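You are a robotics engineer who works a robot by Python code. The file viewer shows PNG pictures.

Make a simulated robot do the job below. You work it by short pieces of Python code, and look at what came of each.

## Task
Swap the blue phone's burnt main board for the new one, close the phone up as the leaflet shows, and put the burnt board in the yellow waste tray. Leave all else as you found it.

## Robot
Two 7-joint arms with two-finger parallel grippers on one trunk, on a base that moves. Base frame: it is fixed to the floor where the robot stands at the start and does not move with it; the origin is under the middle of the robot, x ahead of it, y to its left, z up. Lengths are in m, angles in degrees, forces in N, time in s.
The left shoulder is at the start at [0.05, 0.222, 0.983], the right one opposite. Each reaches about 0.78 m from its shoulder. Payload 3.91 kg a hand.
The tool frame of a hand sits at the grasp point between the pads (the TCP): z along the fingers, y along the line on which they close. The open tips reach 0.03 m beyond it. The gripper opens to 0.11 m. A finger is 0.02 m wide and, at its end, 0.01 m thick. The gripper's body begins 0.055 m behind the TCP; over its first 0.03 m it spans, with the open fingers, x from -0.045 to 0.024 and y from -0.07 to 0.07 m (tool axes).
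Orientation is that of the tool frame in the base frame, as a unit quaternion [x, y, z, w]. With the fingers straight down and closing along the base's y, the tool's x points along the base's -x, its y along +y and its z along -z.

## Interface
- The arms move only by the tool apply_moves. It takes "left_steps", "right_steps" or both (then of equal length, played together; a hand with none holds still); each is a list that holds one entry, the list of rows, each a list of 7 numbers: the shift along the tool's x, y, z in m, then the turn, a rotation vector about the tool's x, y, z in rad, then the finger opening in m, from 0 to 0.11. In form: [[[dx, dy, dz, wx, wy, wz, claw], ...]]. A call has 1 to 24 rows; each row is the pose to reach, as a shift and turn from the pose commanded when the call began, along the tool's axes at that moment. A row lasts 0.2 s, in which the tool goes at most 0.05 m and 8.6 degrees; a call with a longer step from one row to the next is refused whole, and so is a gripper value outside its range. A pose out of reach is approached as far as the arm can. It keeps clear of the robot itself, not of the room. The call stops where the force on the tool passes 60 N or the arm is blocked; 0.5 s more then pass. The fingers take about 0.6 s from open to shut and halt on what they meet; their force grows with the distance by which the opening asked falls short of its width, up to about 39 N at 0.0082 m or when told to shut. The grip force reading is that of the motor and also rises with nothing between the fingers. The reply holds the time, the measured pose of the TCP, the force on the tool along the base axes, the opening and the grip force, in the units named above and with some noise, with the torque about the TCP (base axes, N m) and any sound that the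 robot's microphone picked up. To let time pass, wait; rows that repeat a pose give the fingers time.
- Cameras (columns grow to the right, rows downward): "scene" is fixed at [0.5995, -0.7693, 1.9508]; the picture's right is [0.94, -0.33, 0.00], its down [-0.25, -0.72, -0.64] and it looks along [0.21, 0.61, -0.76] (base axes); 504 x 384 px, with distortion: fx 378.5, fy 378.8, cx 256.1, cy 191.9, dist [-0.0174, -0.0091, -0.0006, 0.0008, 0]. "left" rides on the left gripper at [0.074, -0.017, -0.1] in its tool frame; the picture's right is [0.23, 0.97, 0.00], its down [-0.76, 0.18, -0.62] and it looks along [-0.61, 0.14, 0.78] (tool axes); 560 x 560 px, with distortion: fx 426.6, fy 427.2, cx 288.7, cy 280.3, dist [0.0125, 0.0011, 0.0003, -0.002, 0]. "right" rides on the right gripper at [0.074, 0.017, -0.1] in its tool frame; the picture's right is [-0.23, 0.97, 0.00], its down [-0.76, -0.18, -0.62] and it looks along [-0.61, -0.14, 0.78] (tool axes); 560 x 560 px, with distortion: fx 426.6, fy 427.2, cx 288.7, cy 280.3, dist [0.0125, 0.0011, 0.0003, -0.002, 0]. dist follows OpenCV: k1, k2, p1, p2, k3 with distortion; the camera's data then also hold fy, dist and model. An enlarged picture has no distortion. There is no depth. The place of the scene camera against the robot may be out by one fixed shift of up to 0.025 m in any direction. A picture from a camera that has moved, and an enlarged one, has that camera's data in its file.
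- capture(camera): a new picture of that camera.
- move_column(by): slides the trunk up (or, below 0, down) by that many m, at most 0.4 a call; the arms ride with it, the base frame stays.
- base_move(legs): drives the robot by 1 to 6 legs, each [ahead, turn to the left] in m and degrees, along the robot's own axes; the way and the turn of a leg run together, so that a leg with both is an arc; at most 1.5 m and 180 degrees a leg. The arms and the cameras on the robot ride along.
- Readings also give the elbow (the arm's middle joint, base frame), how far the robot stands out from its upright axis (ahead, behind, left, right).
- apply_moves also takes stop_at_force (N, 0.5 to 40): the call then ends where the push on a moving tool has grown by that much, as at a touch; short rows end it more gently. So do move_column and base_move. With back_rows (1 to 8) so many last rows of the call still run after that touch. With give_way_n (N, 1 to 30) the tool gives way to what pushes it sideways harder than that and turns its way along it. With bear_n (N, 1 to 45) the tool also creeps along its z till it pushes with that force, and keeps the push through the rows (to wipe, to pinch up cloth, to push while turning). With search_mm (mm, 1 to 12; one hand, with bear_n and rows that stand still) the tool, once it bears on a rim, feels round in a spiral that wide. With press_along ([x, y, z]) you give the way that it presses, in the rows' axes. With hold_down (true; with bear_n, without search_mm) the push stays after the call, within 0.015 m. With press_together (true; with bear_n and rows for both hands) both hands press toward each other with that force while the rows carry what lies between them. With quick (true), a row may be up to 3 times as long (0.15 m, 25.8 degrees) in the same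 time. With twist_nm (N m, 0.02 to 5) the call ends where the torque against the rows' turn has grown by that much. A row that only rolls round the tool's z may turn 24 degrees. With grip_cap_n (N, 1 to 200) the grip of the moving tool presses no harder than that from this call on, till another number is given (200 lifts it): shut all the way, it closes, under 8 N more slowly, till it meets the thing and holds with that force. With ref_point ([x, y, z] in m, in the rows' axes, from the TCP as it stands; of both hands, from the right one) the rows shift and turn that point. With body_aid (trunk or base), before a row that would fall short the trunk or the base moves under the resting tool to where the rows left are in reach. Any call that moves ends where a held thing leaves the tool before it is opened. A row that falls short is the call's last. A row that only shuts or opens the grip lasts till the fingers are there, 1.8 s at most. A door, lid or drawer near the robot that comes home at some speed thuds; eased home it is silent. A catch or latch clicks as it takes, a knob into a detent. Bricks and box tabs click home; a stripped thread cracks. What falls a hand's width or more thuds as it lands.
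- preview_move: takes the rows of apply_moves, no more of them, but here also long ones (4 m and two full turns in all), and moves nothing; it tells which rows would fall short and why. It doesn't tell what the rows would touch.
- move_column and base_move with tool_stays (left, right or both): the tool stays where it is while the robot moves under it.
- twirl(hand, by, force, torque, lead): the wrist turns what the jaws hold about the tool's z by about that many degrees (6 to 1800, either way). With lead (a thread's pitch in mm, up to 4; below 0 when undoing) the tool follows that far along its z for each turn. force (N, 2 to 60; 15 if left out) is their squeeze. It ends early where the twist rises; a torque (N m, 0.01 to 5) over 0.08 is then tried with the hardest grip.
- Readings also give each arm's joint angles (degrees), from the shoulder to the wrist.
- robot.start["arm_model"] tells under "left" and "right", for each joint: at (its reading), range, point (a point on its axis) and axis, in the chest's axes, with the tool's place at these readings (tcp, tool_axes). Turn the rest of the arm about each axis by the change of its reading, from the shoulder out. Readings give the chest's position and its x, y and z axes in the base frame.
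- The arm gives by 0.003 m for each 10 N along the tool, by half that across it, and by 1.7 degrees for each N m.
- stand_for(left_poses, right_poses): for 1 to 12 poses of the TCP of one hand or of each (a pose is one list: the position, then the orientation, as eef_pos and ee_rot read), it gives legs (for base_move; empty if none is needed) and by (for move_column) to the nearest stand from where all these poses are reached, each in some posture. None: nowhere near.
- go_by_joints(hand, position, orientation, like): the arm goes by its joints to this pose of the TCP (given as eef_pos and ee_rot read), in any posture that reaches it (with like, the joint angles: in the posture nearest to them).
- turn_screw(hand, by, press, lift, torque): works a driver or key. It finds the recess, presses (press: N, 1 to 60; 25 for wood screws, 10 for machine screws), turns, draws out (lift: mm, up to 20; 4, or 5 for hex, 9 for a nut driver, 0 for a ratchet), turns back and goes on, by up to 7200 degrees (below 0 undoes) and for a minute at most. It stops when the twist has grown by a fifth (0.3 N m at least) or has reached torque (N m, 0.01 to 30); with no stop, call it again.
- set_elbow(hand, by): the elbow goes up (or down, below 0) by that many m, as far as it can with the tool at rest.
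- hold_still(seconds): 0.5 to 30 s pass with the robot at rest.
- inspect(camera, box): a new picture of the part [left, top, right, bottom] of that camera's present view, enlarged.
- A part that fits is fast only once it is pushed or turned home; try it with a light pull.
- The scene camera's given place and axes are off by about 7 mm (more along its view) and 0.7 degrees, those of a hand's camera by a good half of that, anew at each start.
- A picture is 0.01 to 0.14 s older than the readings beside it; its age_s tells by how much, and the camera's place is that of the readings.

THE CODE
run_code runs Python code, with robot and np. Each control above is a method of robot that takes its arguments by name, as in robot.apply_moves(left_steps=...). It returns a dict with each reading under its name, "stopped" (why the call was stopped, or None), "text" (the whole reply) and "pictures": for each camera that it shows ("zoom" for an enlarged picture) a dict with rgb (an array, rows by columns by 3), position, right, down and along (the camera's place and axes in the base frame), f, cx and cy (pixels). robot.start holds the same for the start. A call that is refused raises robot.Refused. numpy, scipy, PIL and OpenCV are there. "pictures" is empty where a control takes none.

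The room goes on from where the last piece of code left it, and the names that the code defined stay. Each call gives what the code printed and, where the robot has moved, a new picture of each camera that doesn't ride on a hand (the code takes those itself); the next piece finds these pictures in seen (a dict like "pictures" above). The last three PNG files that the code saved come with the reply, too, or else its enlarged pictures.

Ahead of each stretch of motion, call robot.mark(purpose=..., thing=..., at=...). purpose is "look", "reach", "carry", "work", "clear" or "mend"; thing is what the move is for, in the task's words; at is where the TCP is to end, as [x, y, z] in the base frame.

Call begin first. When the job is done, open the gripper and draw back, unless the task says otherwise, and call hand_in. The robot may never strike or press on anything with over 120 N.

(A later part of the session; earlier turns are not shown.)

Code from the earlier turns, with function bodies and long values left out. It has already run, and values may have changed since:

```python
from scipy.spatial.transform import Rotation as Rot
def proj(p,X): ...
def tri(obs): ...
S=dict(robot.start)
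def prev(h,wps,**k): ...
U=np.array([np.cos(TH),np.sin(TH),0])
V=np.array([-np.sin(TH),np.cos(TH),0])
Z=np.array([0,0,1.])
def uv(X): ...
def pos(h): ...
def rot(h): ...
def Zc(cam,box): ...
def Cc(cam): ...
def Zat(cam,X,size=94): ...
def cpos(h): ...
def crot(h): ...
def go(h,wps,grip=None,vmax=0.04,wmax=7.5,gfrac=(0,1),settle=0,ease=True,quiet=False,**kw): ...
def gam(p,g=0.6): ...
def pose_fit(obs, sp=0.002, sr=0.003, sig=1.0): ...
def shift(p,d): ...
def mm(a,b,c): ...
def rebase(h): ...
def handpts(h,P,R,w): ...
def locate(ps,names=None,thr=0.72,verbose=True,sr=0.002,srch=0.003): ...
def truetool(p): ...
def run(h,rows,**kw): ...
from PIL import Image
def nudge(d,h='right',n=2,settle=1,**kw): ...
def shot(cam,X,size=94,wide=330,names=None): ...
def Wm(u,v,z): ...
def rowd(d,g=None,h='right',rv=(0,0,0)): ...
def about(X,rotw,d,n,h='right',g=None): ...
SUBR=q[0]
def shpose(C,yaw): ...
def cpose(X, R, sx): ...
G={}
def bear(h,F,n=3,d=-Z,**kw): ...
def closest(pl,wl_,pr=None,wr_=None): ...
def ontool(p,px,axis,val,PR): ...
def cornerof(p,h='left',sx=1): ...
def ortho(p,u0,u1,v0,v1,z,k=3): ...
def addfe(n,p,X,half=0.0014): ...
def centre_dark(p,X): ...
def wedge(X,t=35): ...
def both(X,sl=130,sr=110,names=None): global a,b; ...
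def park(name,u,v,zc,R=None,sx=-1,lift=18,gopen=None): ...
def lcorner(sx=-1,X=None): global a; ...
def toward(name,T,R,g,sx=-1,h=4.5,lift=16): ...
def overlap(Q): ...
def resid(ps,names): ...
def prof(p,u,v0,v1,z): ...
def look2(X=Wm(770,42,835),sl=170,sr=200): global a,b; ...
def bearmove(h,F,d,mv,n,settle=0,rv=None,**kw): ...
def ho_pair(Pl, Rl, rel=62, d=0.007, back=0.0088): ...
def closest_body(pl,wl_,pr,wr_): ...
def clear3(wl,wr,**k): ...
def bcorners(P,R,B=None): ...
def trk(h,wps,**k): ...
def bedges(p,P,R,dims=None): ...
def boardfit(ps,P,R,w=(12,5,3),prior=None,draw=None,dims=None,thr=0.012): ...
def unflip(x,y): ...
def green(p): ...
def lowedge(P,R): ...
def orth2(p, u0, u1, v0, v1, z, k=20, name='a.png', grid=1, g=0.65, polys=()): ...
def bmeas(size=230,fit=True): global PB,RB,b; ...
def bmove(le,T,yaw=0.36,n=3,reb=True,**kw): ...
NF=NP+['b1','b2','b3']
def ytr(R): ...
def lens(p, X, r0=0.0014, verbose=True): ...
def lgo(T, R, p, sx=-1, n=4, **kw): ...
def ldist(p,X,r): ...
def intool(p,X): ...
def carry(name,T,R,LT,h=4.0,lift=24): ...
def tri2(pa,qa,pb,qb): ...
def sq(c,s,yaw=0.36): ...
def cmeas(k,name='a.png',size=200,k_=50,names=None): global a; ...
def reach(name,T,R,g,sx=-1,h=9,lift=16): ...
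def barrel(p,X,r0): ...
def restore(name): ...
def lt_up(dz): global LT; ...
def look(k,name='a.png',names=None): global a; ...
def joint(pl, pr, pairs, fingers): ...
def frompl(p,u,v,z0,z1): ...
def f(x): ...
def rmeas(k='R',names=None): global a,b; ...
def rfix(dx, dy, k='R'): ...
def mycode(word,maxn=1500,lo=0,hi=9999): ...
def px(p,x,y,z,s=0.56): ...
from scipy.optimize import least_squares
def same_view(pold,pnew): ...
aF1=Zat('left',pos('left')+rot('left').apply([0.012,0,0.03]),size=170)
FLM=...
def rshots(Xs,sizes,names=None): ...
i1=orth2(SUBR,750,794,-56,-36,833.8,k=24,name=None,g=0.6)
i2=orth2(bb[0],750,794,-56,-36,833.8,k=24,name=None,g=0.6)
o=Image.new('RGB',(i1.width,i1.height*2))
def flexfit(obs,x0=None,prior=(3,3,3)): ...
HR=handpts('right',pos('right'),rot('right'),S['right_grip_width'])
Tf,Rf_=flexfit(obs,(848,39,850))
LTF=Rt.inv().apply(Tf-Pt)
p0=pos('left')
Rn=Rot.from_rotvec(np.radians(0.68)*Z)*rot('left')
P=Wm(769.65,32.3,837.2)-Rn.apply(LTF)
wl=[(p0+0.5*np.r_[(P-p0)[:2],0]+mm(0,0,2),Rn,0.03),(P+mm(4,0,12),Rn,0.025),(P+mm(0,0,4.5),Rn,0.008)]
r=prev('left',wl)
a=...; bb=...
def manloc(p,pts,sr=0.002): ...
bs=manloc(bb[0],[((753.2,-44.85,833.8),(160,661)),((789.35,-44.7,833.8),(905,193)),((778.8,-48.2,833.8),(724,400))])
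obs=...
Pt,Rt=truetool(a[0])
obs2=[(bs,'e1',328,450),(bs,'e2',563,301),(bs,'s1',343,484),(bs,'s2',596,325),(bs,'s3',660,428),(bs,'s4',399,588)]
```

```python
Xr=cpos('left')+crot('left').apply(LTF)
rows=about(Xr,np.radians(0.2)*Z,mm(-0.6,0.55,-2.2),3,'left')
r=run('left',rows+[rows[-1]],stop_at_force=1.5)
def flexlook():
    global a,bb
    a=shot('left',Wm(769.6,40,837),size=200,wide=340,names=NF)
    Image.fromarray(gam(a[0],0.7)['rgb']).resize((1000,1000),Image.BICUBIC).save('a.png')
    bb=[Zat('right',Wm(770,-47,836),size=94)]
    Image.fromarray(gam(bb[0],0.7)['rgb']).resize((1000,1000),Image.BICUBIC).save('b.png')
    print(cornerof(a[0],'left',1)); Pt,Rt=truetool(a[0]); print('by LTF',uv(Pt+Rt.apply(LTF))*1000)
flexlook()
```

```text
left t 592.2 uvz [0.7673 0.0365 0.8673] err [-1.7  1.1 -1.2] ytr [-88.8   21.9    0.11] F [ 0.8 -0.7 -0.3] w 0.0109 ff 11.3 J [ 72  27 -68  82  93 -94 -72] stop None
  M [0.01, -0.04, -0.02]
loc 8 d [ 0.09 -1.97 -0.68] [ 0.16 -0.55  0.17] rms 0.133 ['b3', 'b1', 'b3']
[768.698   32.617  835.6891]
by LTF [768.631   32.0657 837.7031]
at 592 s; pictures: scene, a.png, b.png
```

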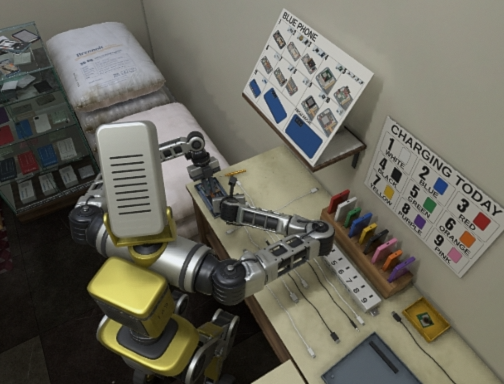

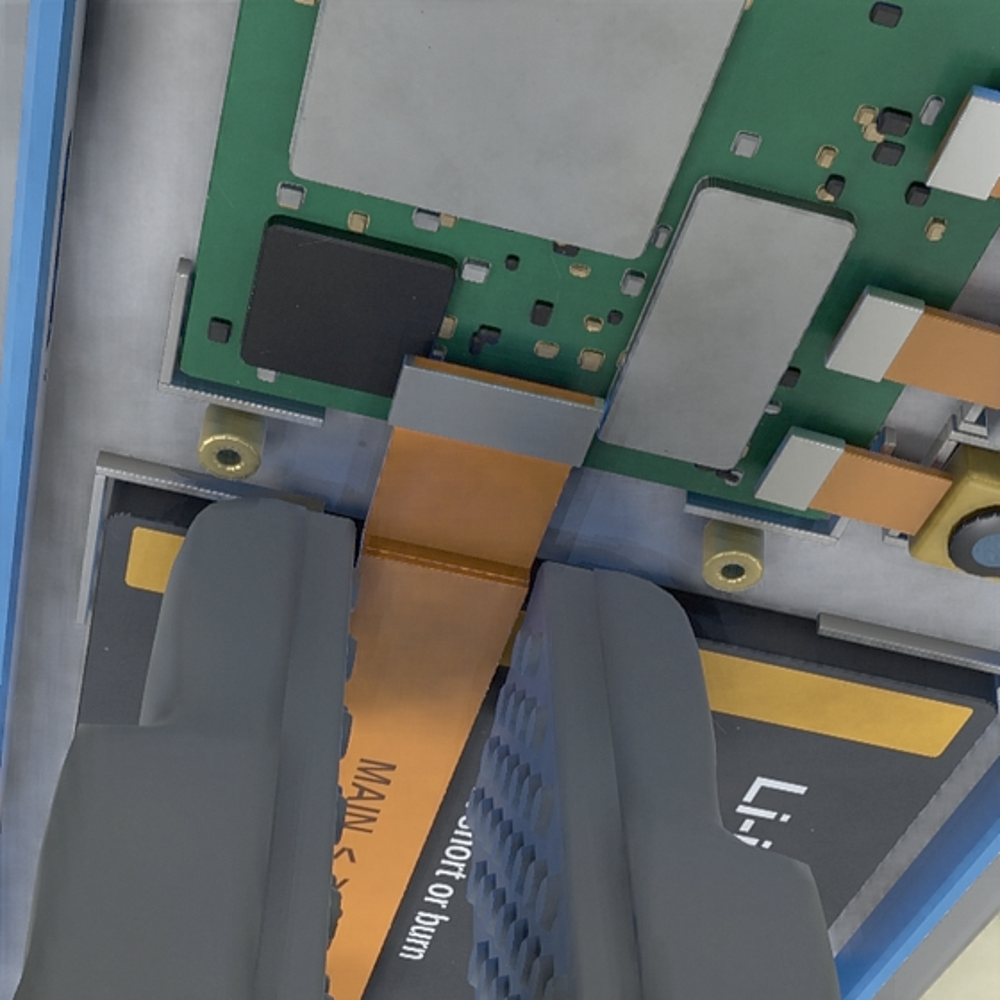

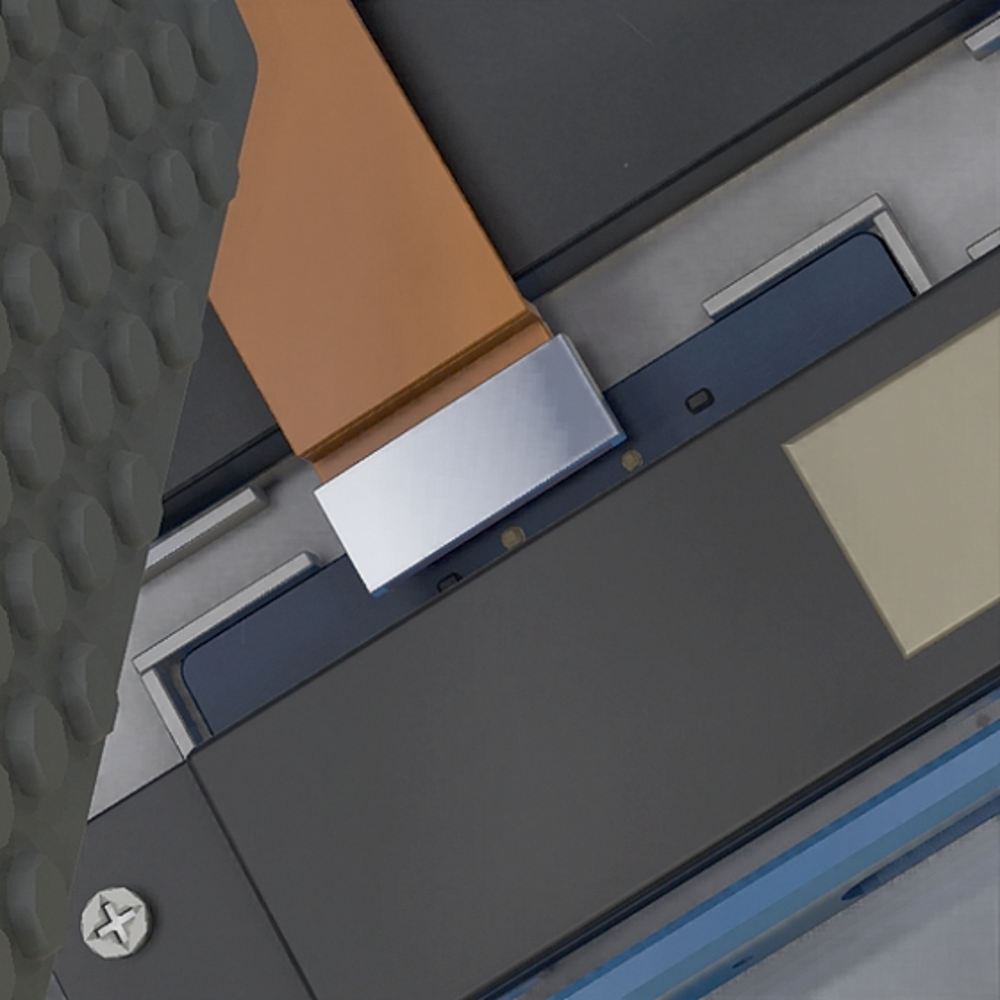

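```python
for q in [(229,456),(733,571)]: print(px(a[0],*q,835.65).round(2))
bs=manloc(bb[0],[((753.2,-44.85,833.8),(133,662)),((789.35,-44.7,833.8),(879,194)),((778.8,-48.2,833.8),(698,400))])
obs=[(a[0],'m1',405,364),(a[0],'m2',603,410),(a[0],'m3',581,467),(a[0],'m4',388,422),(a[0],'r1',362,551),(a[0],'r2',529,586)]
flexfit(obs)
obs2=[(bs,'e1',299,456),(bs,'e2',529,309),(bs,'s1',314,490),(bs,'s2',562,335),(bs,'s3',626,435),(bs,'s4',370,592)]
flexfit(obs+obs2)
for z in (835.5,836,836.5):
    m=np.array([px(bs,o[2],o[3],z) for o in obs2[2:]]); print(z,m.mean(0).round(2),np.linalg.norm(m[0]-m[1]).round(2),np.linalg.norm(m[2]-m[3]).round(2))
    m=np.array([px(a[0],o[2],o[3],z) for o in obs[:4]]); print(z,m.mean(0).round(2),np.linalg.norm(m[0]-m[1]).round(2),np.linalg.norm(m[2]-m[3]).round(2))
for n,X in(('u1',(753.5,-45.2,833.8)),('u2',(789.0,-45.1,833.8)),('u3',(778.8,-48.2,833.8)),('u4',(761.4,-45.2,833.8)),('u5',(781.2,-45.1,833.8))): addfe(n,bs,Wm(*X),0.0012)
NU=['u1','u2','u3','u4','u5']
```

```text
[753.79  35.94 835.65]
[786.74  35.7  835.65]
d [ 0.3  -1.48  0.95] [-0.01  0.   -0.01] res [[-0.02, -0.02], [-0.04, -0.03], [0.07, 0.06]]
riser [768.64  32.26 837.63] pitch(+:main up),roll,yaw [ 1.46 -0.82  1.03] res 0.6900000000000001
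 main [768.43  44.9  836.25] sub [770.32 -47.03 833.92]
riser [768.35  33.66 838.94] pitch(+:main up),roll,yaw [1.6  0.47 0.71] res 2.19
 main [768.18  46.3  837.6 ] sub [769.53 -45.63 835.02]
835.5 [769.61 -45.74 835.5 ] 11.94 12.18
835.5 [768.59  44.13 835.5 ] 12.03 12.13
836 [769.7  -45.89 836.  ] 11.9 12.14
836 [768.49  44.64 836.  ] 11.97 12.07
836.5 [769.8  -46.05 836.5 ] 11.87 12.11
836.5 [768.39  45.14 836.5 ] 11.9 12.0
at 592 s; pictures: none, as the robot has not moved
```

```python
bm=Zat('right',Wm(770,38,837),size=110)
Image.fromarray(gam(bm,0.6)['rgb']).resize((1000,1000),Image.BICUBIC).save('a.png')
print(uv(bm['position'])*1000)
```

```text
[ 802.5996  -98.0477 1009.0655]
at 592 s; pictures: a.png
```

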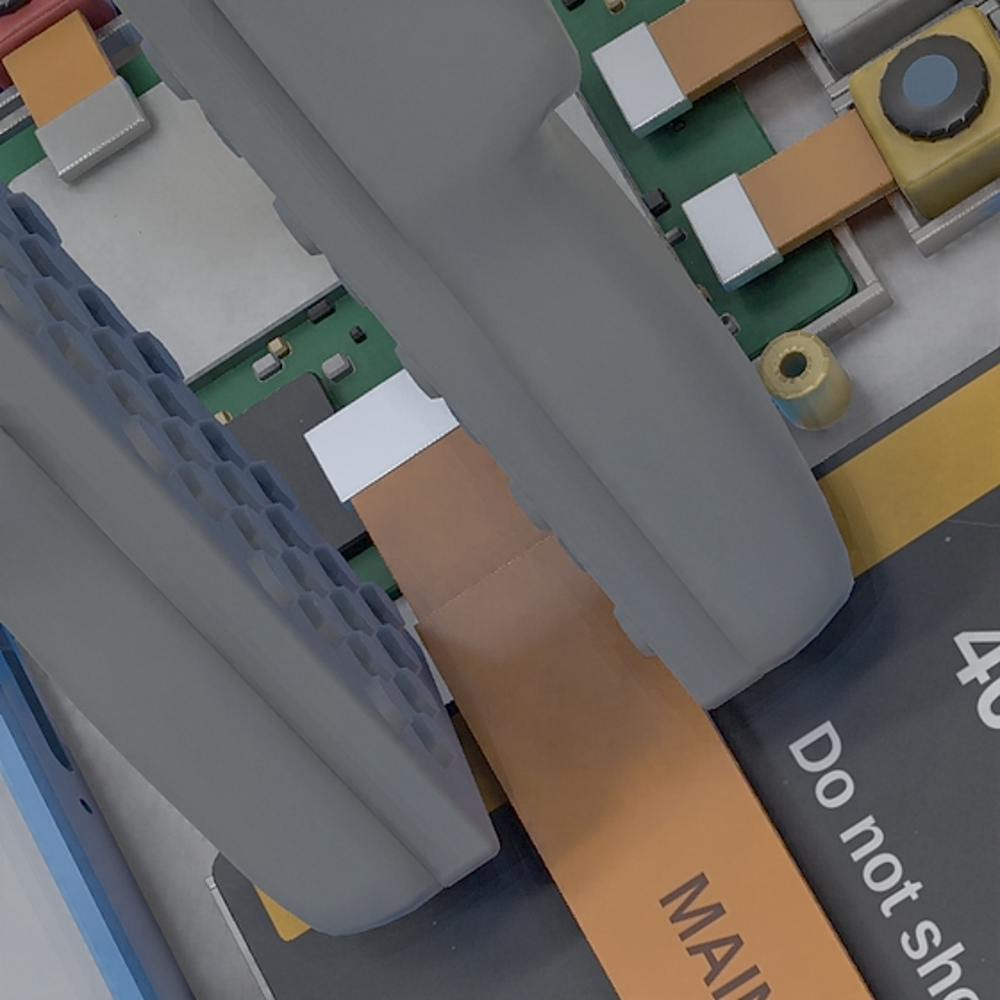

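```python
def tr(pa,qa,pb,qb):
    X=tri([(pa,qa[0]*.56-.5,qa[1]*.56-.5),(pb,qb[0]*.56-.5,qb[1]*.56-.5)]); X=X[0] if isinstance(X,tuple) else X
    return (uv(X)*1000).round(2),((proj(pa,X)+.5)/.56-qa).round(1)
yl=[(792,437),(755,500),(862,295),(825,362)]   # yellow plug -u corners (+v,-v), white plug (+v,-v), left picture
yr=[(682,203),(721,284),(593,55),(633,132)]
for q in yl: print(px(a[0],*q,835.5).round(2))
print([(k,(uv(G[k])*1000).round(2)) for k in G if k[:2] in('pY','pW','pR')])
bm2=manloc(bm,[(tuple(px(a[0],733,571,835.65)),(793,364))]+[(tuple(px(a[0],*q,835.5)),q2) for q,q2 in zip(yl,yr)]+[(tuple(px(a[0],477,271,833.9)),(337,364))])
for k,qa,qb in(('m1',(405,364),(305,435)),('m4',(388,422),(342,501)),('r1',(362,551),(415,624)),('comp',(477,271),(337,364)),('b3',(733,571),(793,364))): print(k,tr(a[0],qa,bm2,qb))
```

```text
[785.89  47.97 835.5 ]
[785.76  42.19 835.5 ]
[785.46  59.31 835.5 ]
[785.44  54.11 835.5 ]
[('pW++', array([788.93,  59.39, 835.43])), ('pW--', array([785.7 ,  53.69, 835.6 ])), ('pY++', array([788.93,  47.86, 835.51])), ('pY--', array([785.71,  42.17, 835.6 ])), ('pR++', array([762.17,  75.89, 835.36])), ('pR--', array([756.59,  72.5 , 835.4 ]))]
d [ 0.55 -2.41  1.07] [0.08 0.16 0.07] res [[0.06, -0.04], [0.08, 0.12], [0.36, 0.06], [-0.27, 0.19], [-0.28, -0.3], [-0.03, -0.27]]
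m1 (array([762.28,  47.75, 836.7 ]), array([-1.2, -0. ]))
m4 (array([762.35,  42.93, 836.72]), array([-1., -0.]))
r1 (array([763.02,  32.87, 838.19]), array([-0.8, -0. ]))
comp (array([765.  ,  53.01, 833.77]), array([-1.3, -0.1]))
b3 (array([786.7 ,  35.71, 835.66]), array([-0.5, -0.1]))
at 592 s; pictures: none, as the robot has not moved
```

```python
Xr=cpos('left')+crot('left').apply(LTF)
rows=about(Xr,np.radians(-0.25)*Z,mm(0.8,-0.55,-0.1),2,'left')
r=run('left',rows+[rows[-1]])
def flexlook():
    global a,bb,bm
    a=shot('left',Wm(769.6,40,837),size=200,wide=340,names=NF)
    Image.fromarray(gam(a[0],0.7)['rgb']).resize((1000,1000),Image.BICUBIC).save('a.png')
    bb=locate([Zat('right',Wm(770,-47,836),size=94)],names=NU)
    orth2(bb[0],756,786,-54,-38,835.5,k=30,name='b.png',g=0.7,polys=[([(764.25,-44.55),(776.25,-44.55),(776.25,-49.55),(764.25,-49.55)],'red')])
    bm=Zat('right',Wm(770,38,837),size=110)
    Image.fromarray(gam(bm,0.6)['rgb']).resize((1000,1000),Image.BICUBIC).save('c.png')
    print(cornerof(a[0],'left',1)); Pt,Rt=truetool(a[0]); print('by LTF',uv(Pt+Rt.apply(LTF))*1000)
flexlook()
```

```text
left t 592.9 uvz [0.7677 0.0363 0.8674] err [-2.2  1.5 -1. ] ytr [-89.29  21.85   0.18] F [0.8 0.8 0.1] w 0.0109 ff 11.5 J [ 72  27 -68  82  93 -94 -73] stop None
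  M [0.0, 0.0, 0.01]
loc 8 d [ 0.33 -1.85 -0.65] [ 0.06 -0.4   0.17] rms 0.132 ['b3', 'b1', 'b3']
loc 5 d [ 0.27 -1.37  0.73] [-0.03  0.01 -0.01] rms 0.031 []
[769.0619  32.4636 835.8992]
by LTF [768.9935  31.9135 837.9134]
at 593 s; pictures: scene, a.png, b.png, c.png
```

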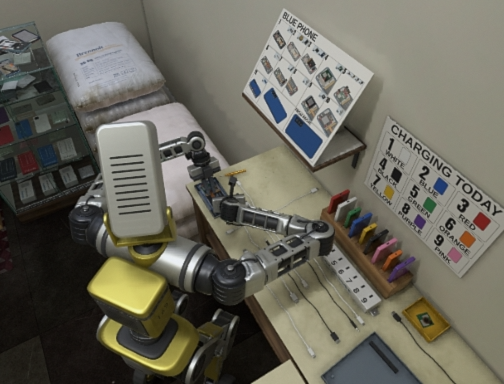

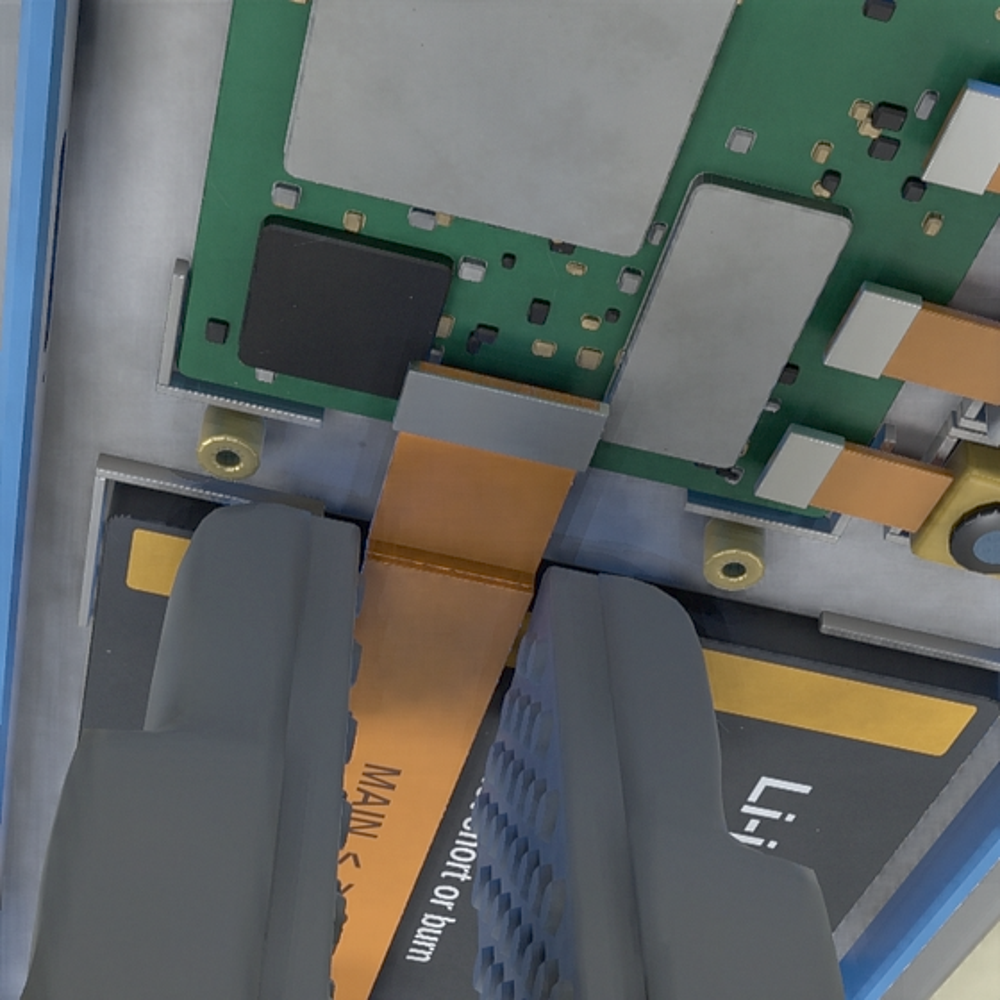

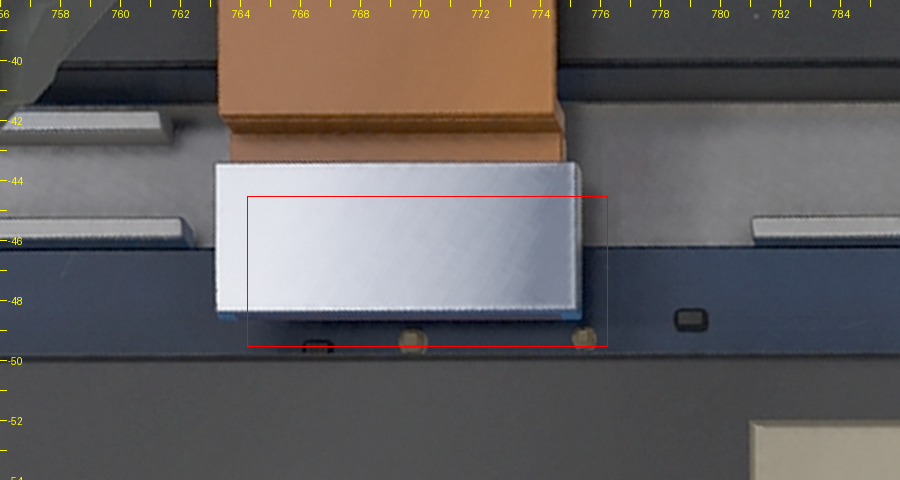

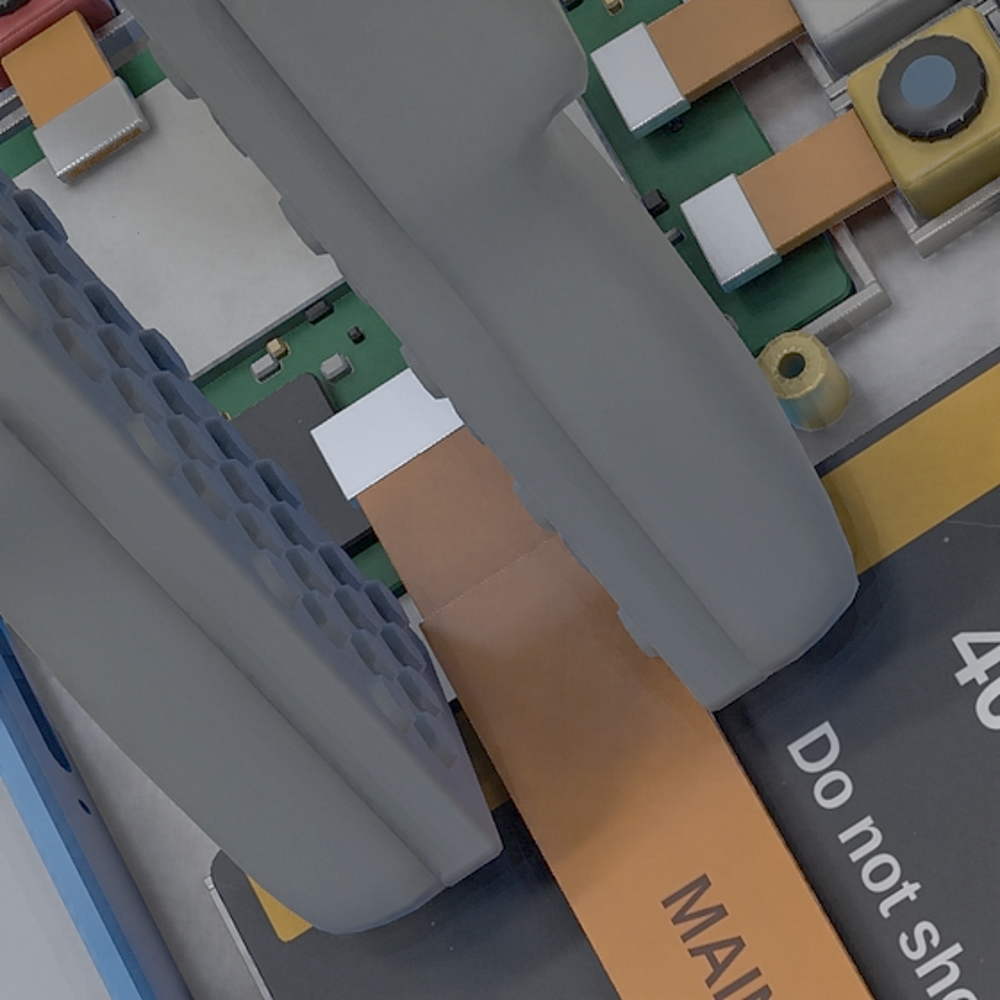

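```python
r=nudge(mm(0.65,-0.55,-0.15),'left',n=2,settle=1)
flexlook()
```

```text
left t 593.6 uvz [0.7698 0.0349 0.8671] err [-0.6  0.6 -1.1] ytr [-89.31  21.95   0.11] F [-0.3 -0.3  0.3] w 0.0109 ff 11.7 J [ 72  26 -68  82  93 -94 -73] stop None
  M [-0.03, -0.01, -0.01]
loc 9 d [-0.91 -1.15 -0.26] [ 0.17 -0.44  0.12] rms 0.136 ['b3', 'b1', 'b3']
loc 5 d [ 0.24 -1.41  0.96] [-0.03  0.   -0.01] rms 0.007 []
[769.9711  31.8517 835.8159]
by LTF [769.9027  31.3016 837.8301]
at 594 s; pictures: scene, a.png, b.png, c.png
```

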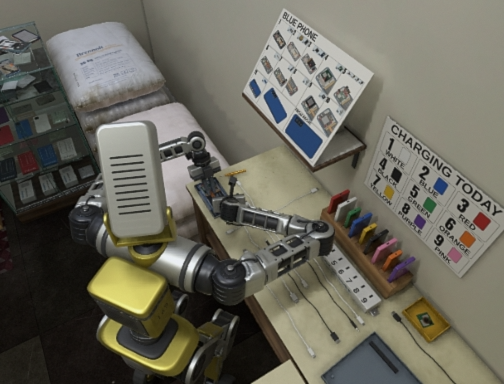

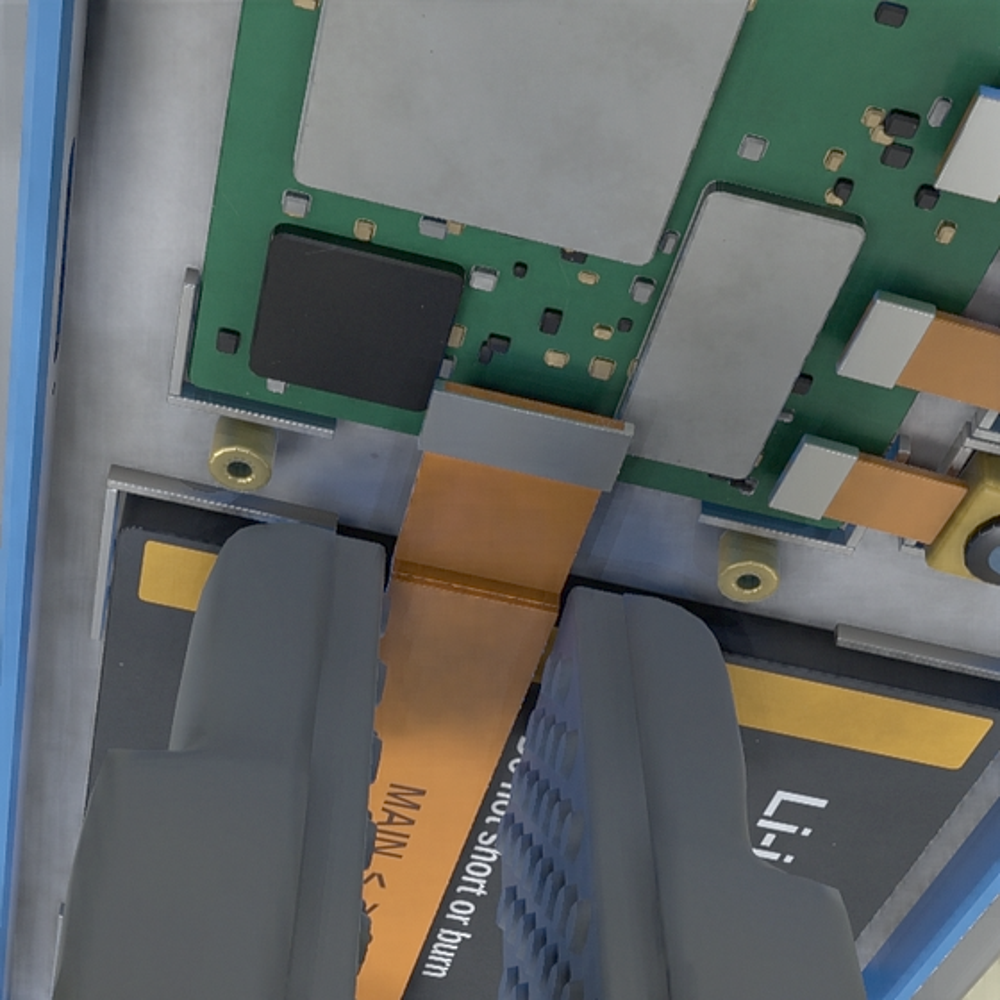

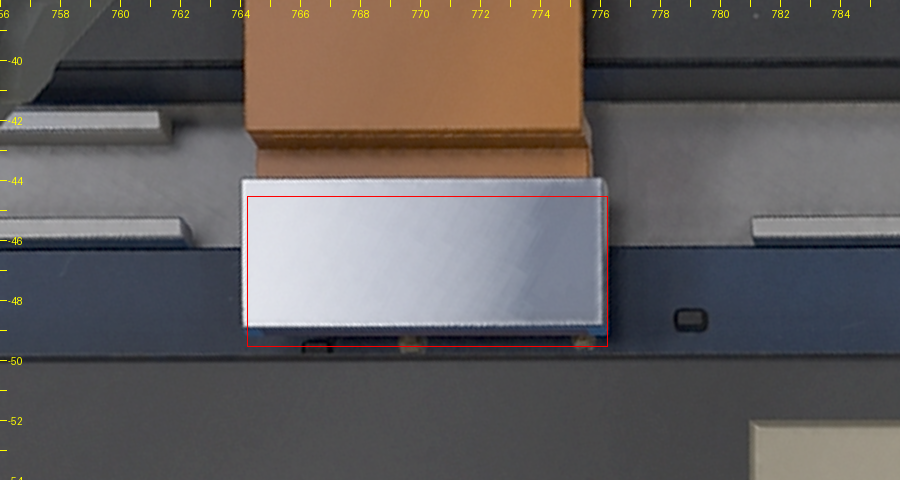

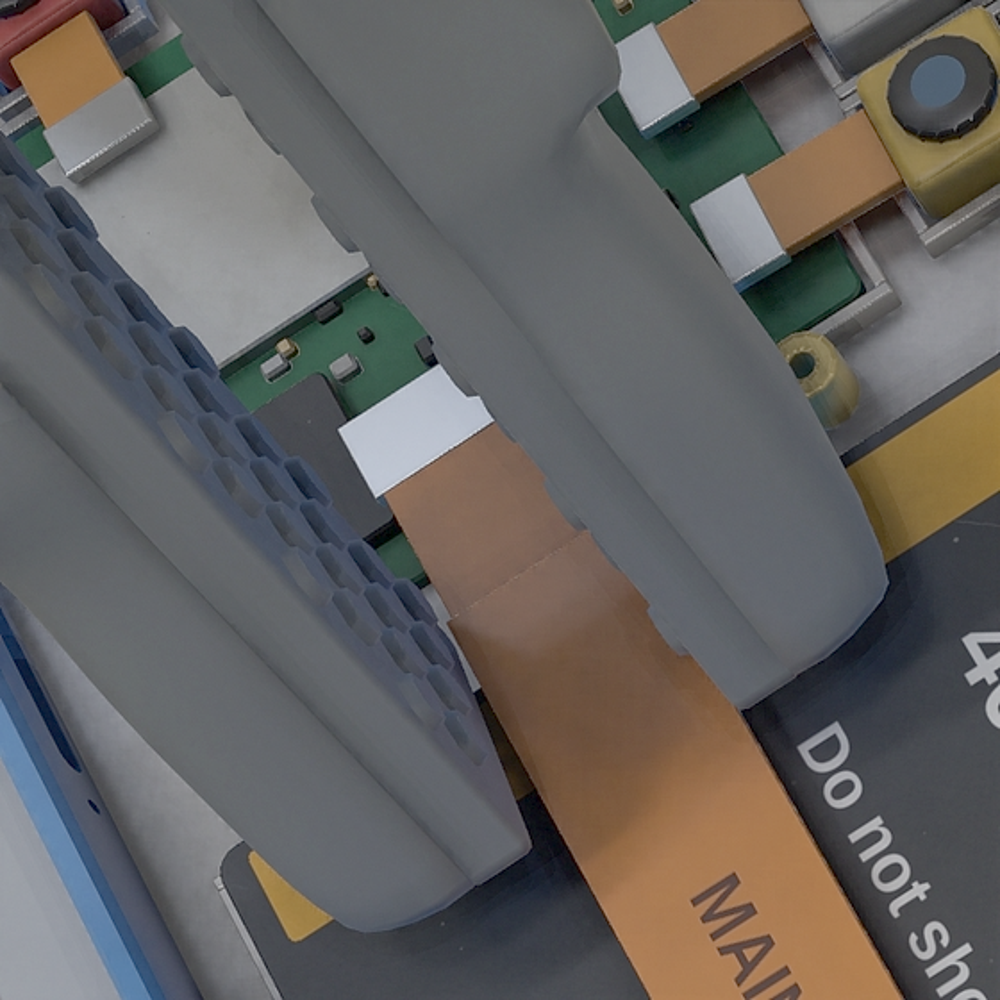

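```python
r=run('left',[rowd(np.zeros(3),g,'left') for g in (0.0112,0.0140,0.0140)])
flexlook()
```

```text
left t 594.6 uvz [0.7698 0.0348 0.8671] err [-0.7  0.5 -1.1] ytr [-89.3   21.96   0.16] F [ 0.1 -0.2 -0.2] w 0.0137 ff 0.0 J [ 72  26 -68  82  93 -94 -73] stop None
  > left_mean force: [0.07, -0.08, 0.12]
  > right_mean force: [0.0, 0.09, -0.06]
  M [-0.03, -0.02, 0.0]
loc 9 d [-0.81 -1.11 -0.2 ] [ 0.17 -0.39  0.13] rms 0.137 ['b3', 'b1', 'b3']
loc 5 d [ 0.26 -1.43  0.99] [-0.03  0.   -0.01] rms 0.007 []
[770.03    31.7964 835.8583]
by LTF [769.9615  31.2465 837.8725]
at 595 s; pictures: scene, a.png, b.png, c.png
```

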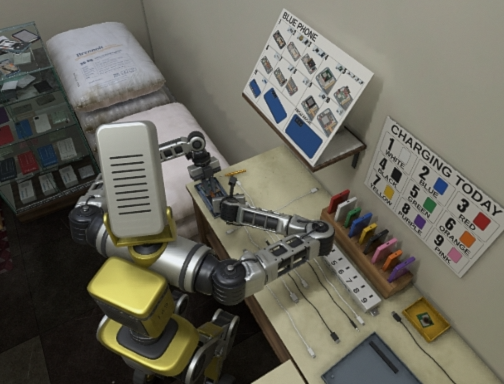

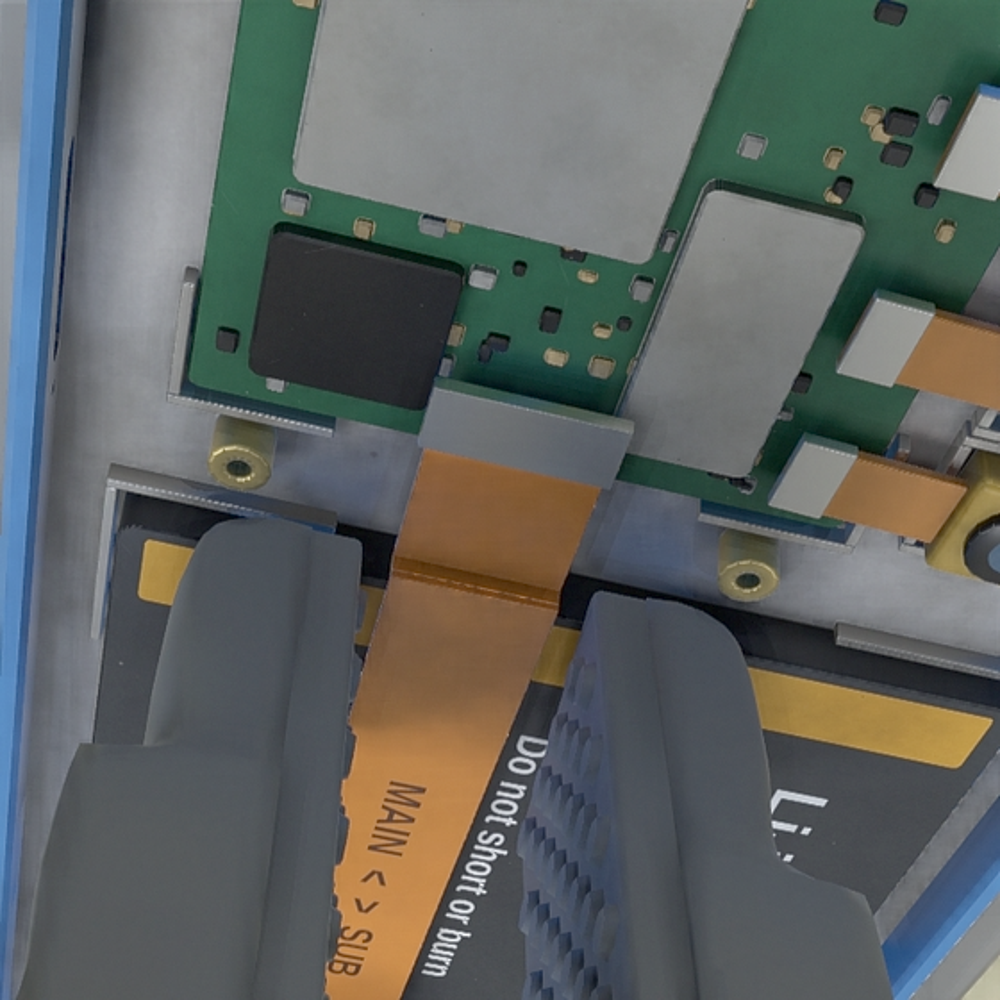

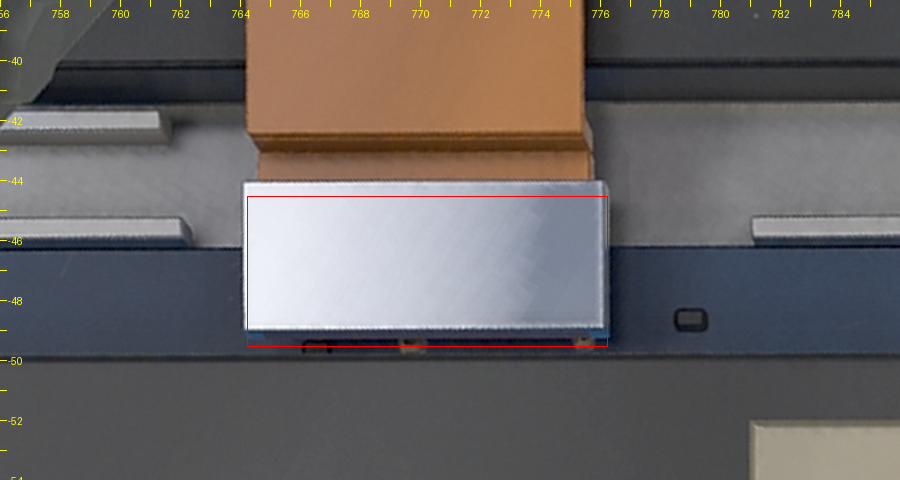

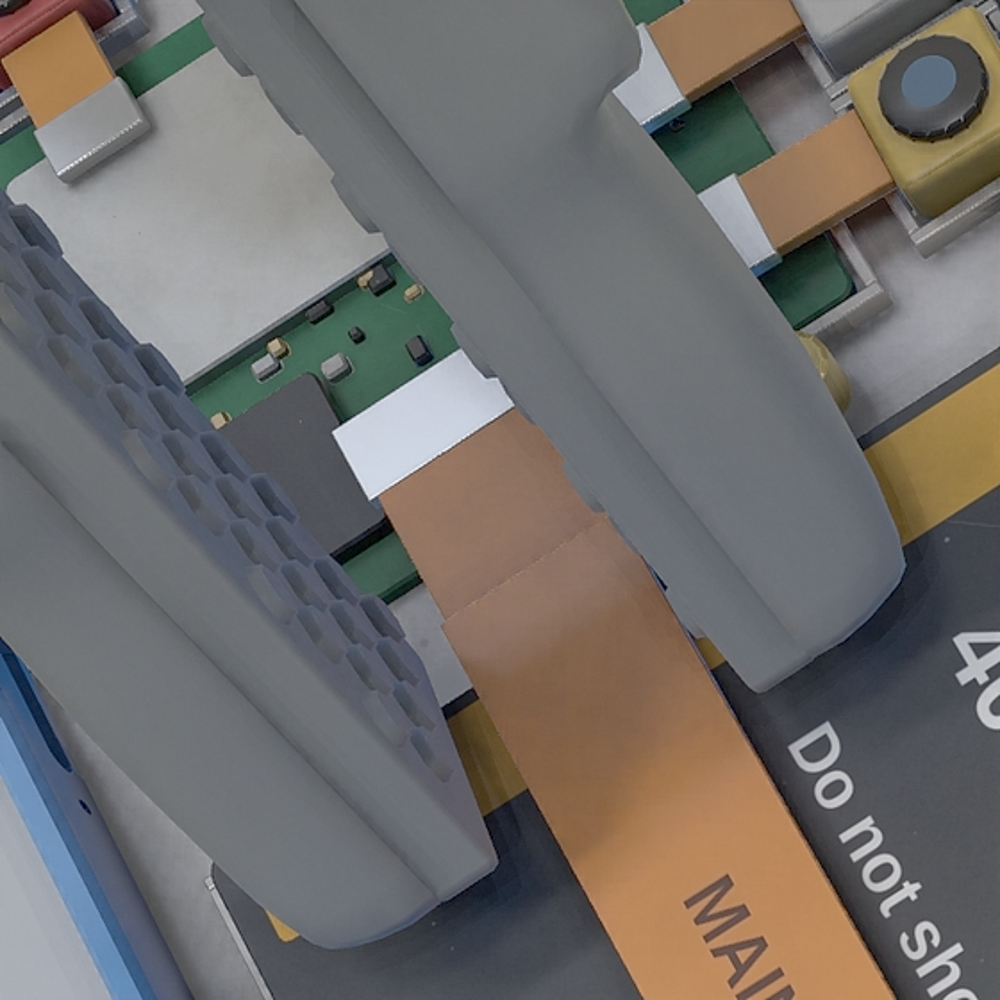

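```python
robot.mark(purpose='work',thing='flex cable, main plug',at=[float(x) for x in pos('left')+mm(0,13,1)])
rows=[rowd(mm(0,0.3,3),0.0140,'left'),rowd(mm(-0.2,4,6),0.0140,'left'),rowd(mm(-0.4,10,5.5),0.0,'left'),rowd(mm(-0.4,13.4,4.2),0.0,'left')]
r=run('left',rows+[rows[-1]])
flexlook()
```

```text
left t 596.0 uvz [0.7696 0.0488 0.8723] err [-0.5  1.1 -0.1] ytr [-89.3   21.89   0.12] F [0.5 0.2 0.1] w 0.0 ff 30.5 J [ 73  27 -69  80  94 -94 -74] stop None
  M [0.04, 0.02, -0.04]
loc 8 d [-1.18 -1.71 -0.9 ] [ 0.08 -0.4   0.14] rms 0.115 ['b3', 'b1', 'b3']
loc 5 d [ 0.3  -1.38  0.84] [-0.02 -0.    0.  ] rms 0.008 []
[769.4449  45.0586 840.5109]
by LTF [769.3782  44.5092 842.5254]
at 596 s; pictures: scene, a.png, b.png, c.png
```

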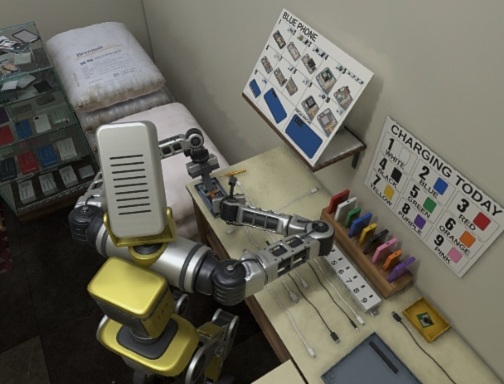

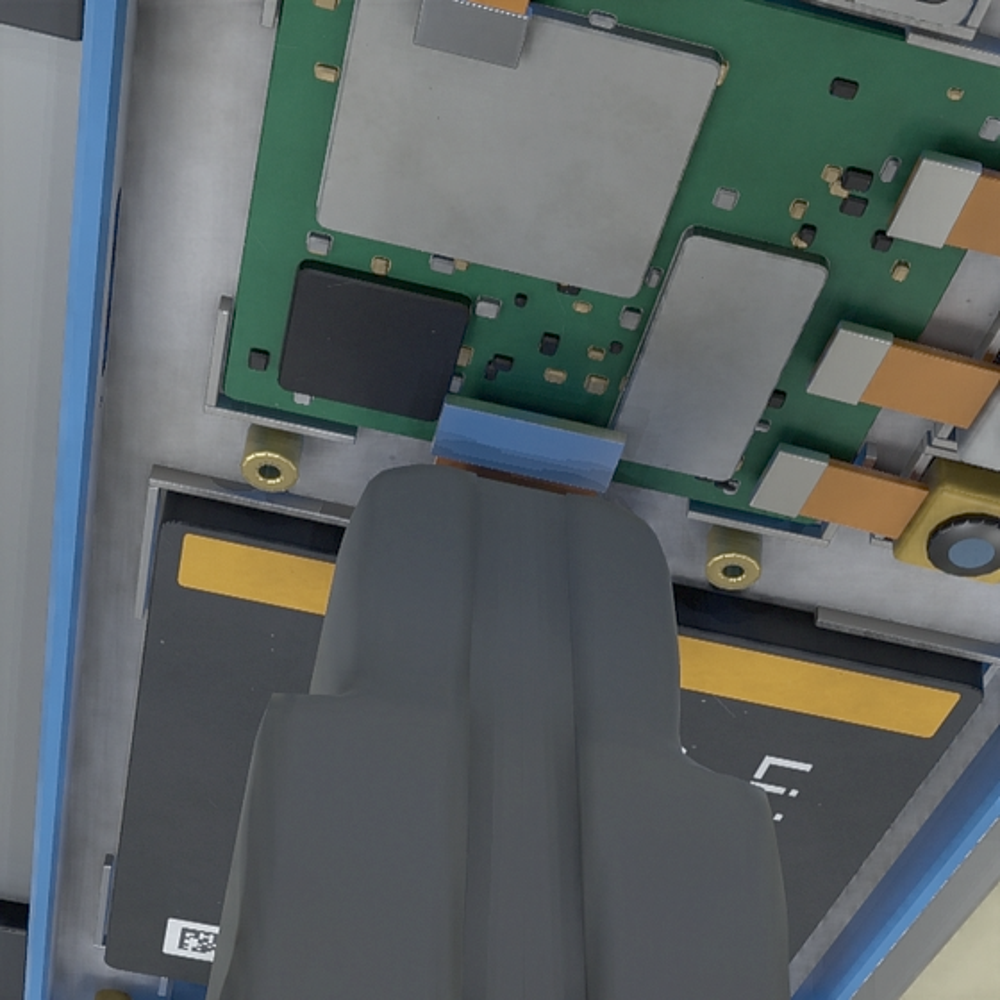

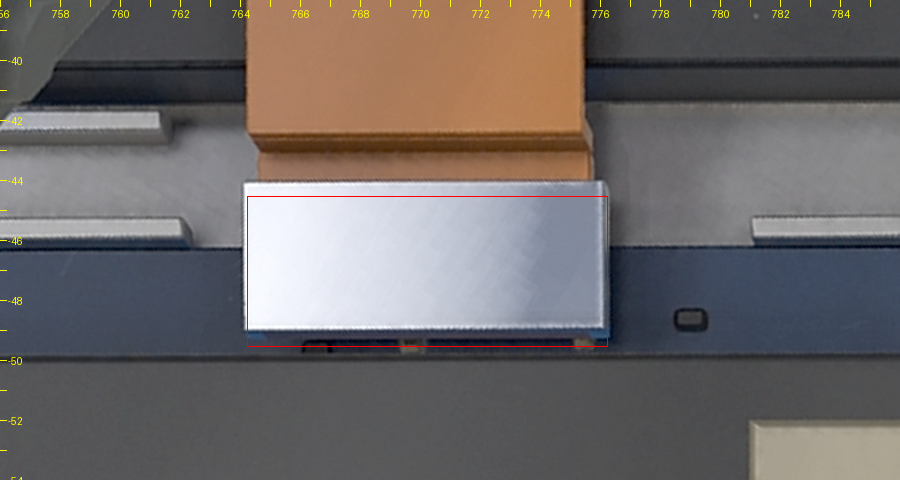

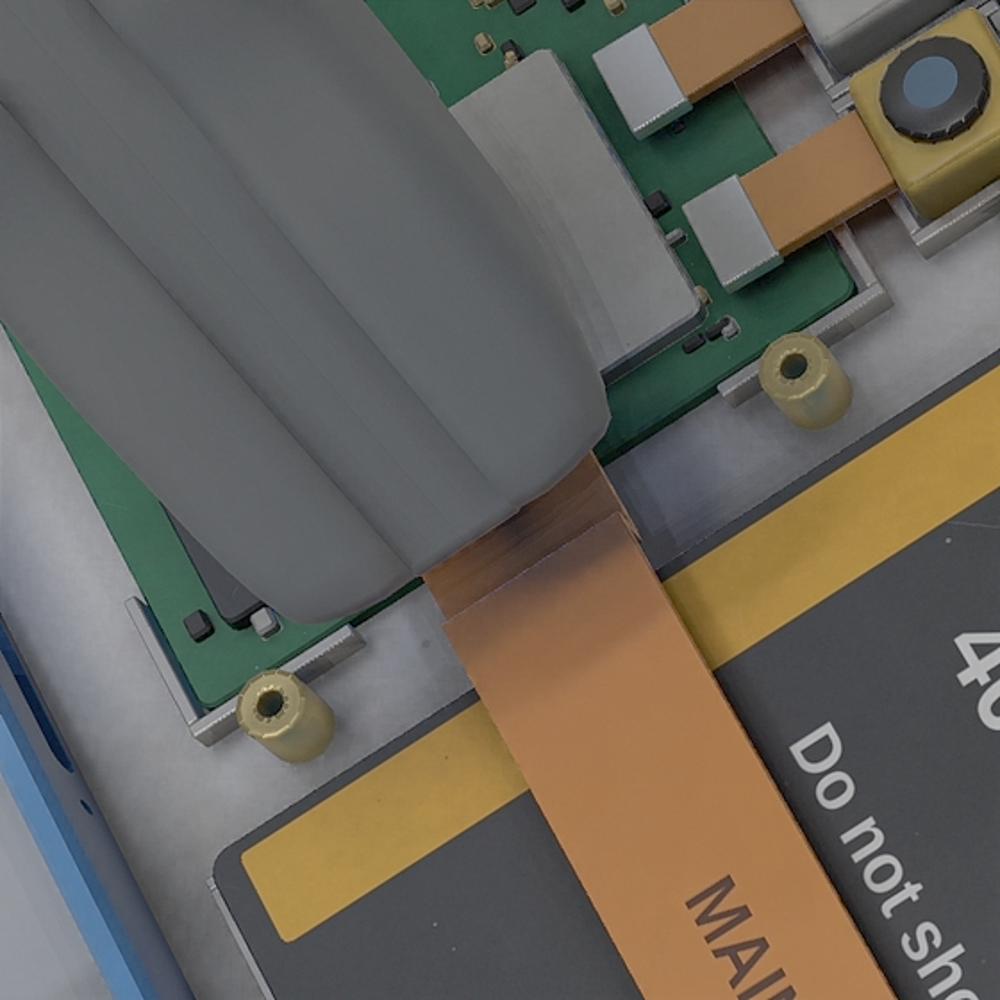

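```python
r=bear('left',6,n=6)
flexlook()
```

```text
left t 597.4 uvz [0.7684 0.0481 0.8671] err [0. 0. 0.] ytr [-89.24  21.93   0.27] F [-0.7 -0.6  6.1] w 0.0 ff 30.1 J [ 72  27 -69  80  94 -94 -75] stop None
  > left_mean force: [-0.8, -0.12, 3.54]
  > right_mean force: [-0.11, 0.06, 0.15]
loc 8 d [-0.08 -0.75 -1.11] [ 0.09 -0.45  0.14] rms 0.107 ['b3', 'b1', 'b3']
loc 5 d [ 0.27 -1.33  0.8 ] [-0.02 -0.01  0.  ] rms 0.009 []
[769.4414  45.3108 835.1201]
by LTF [769.3683  44.7627 837.1347]
at 597 s; pictures: scene, a.png, b.png, c.png
```

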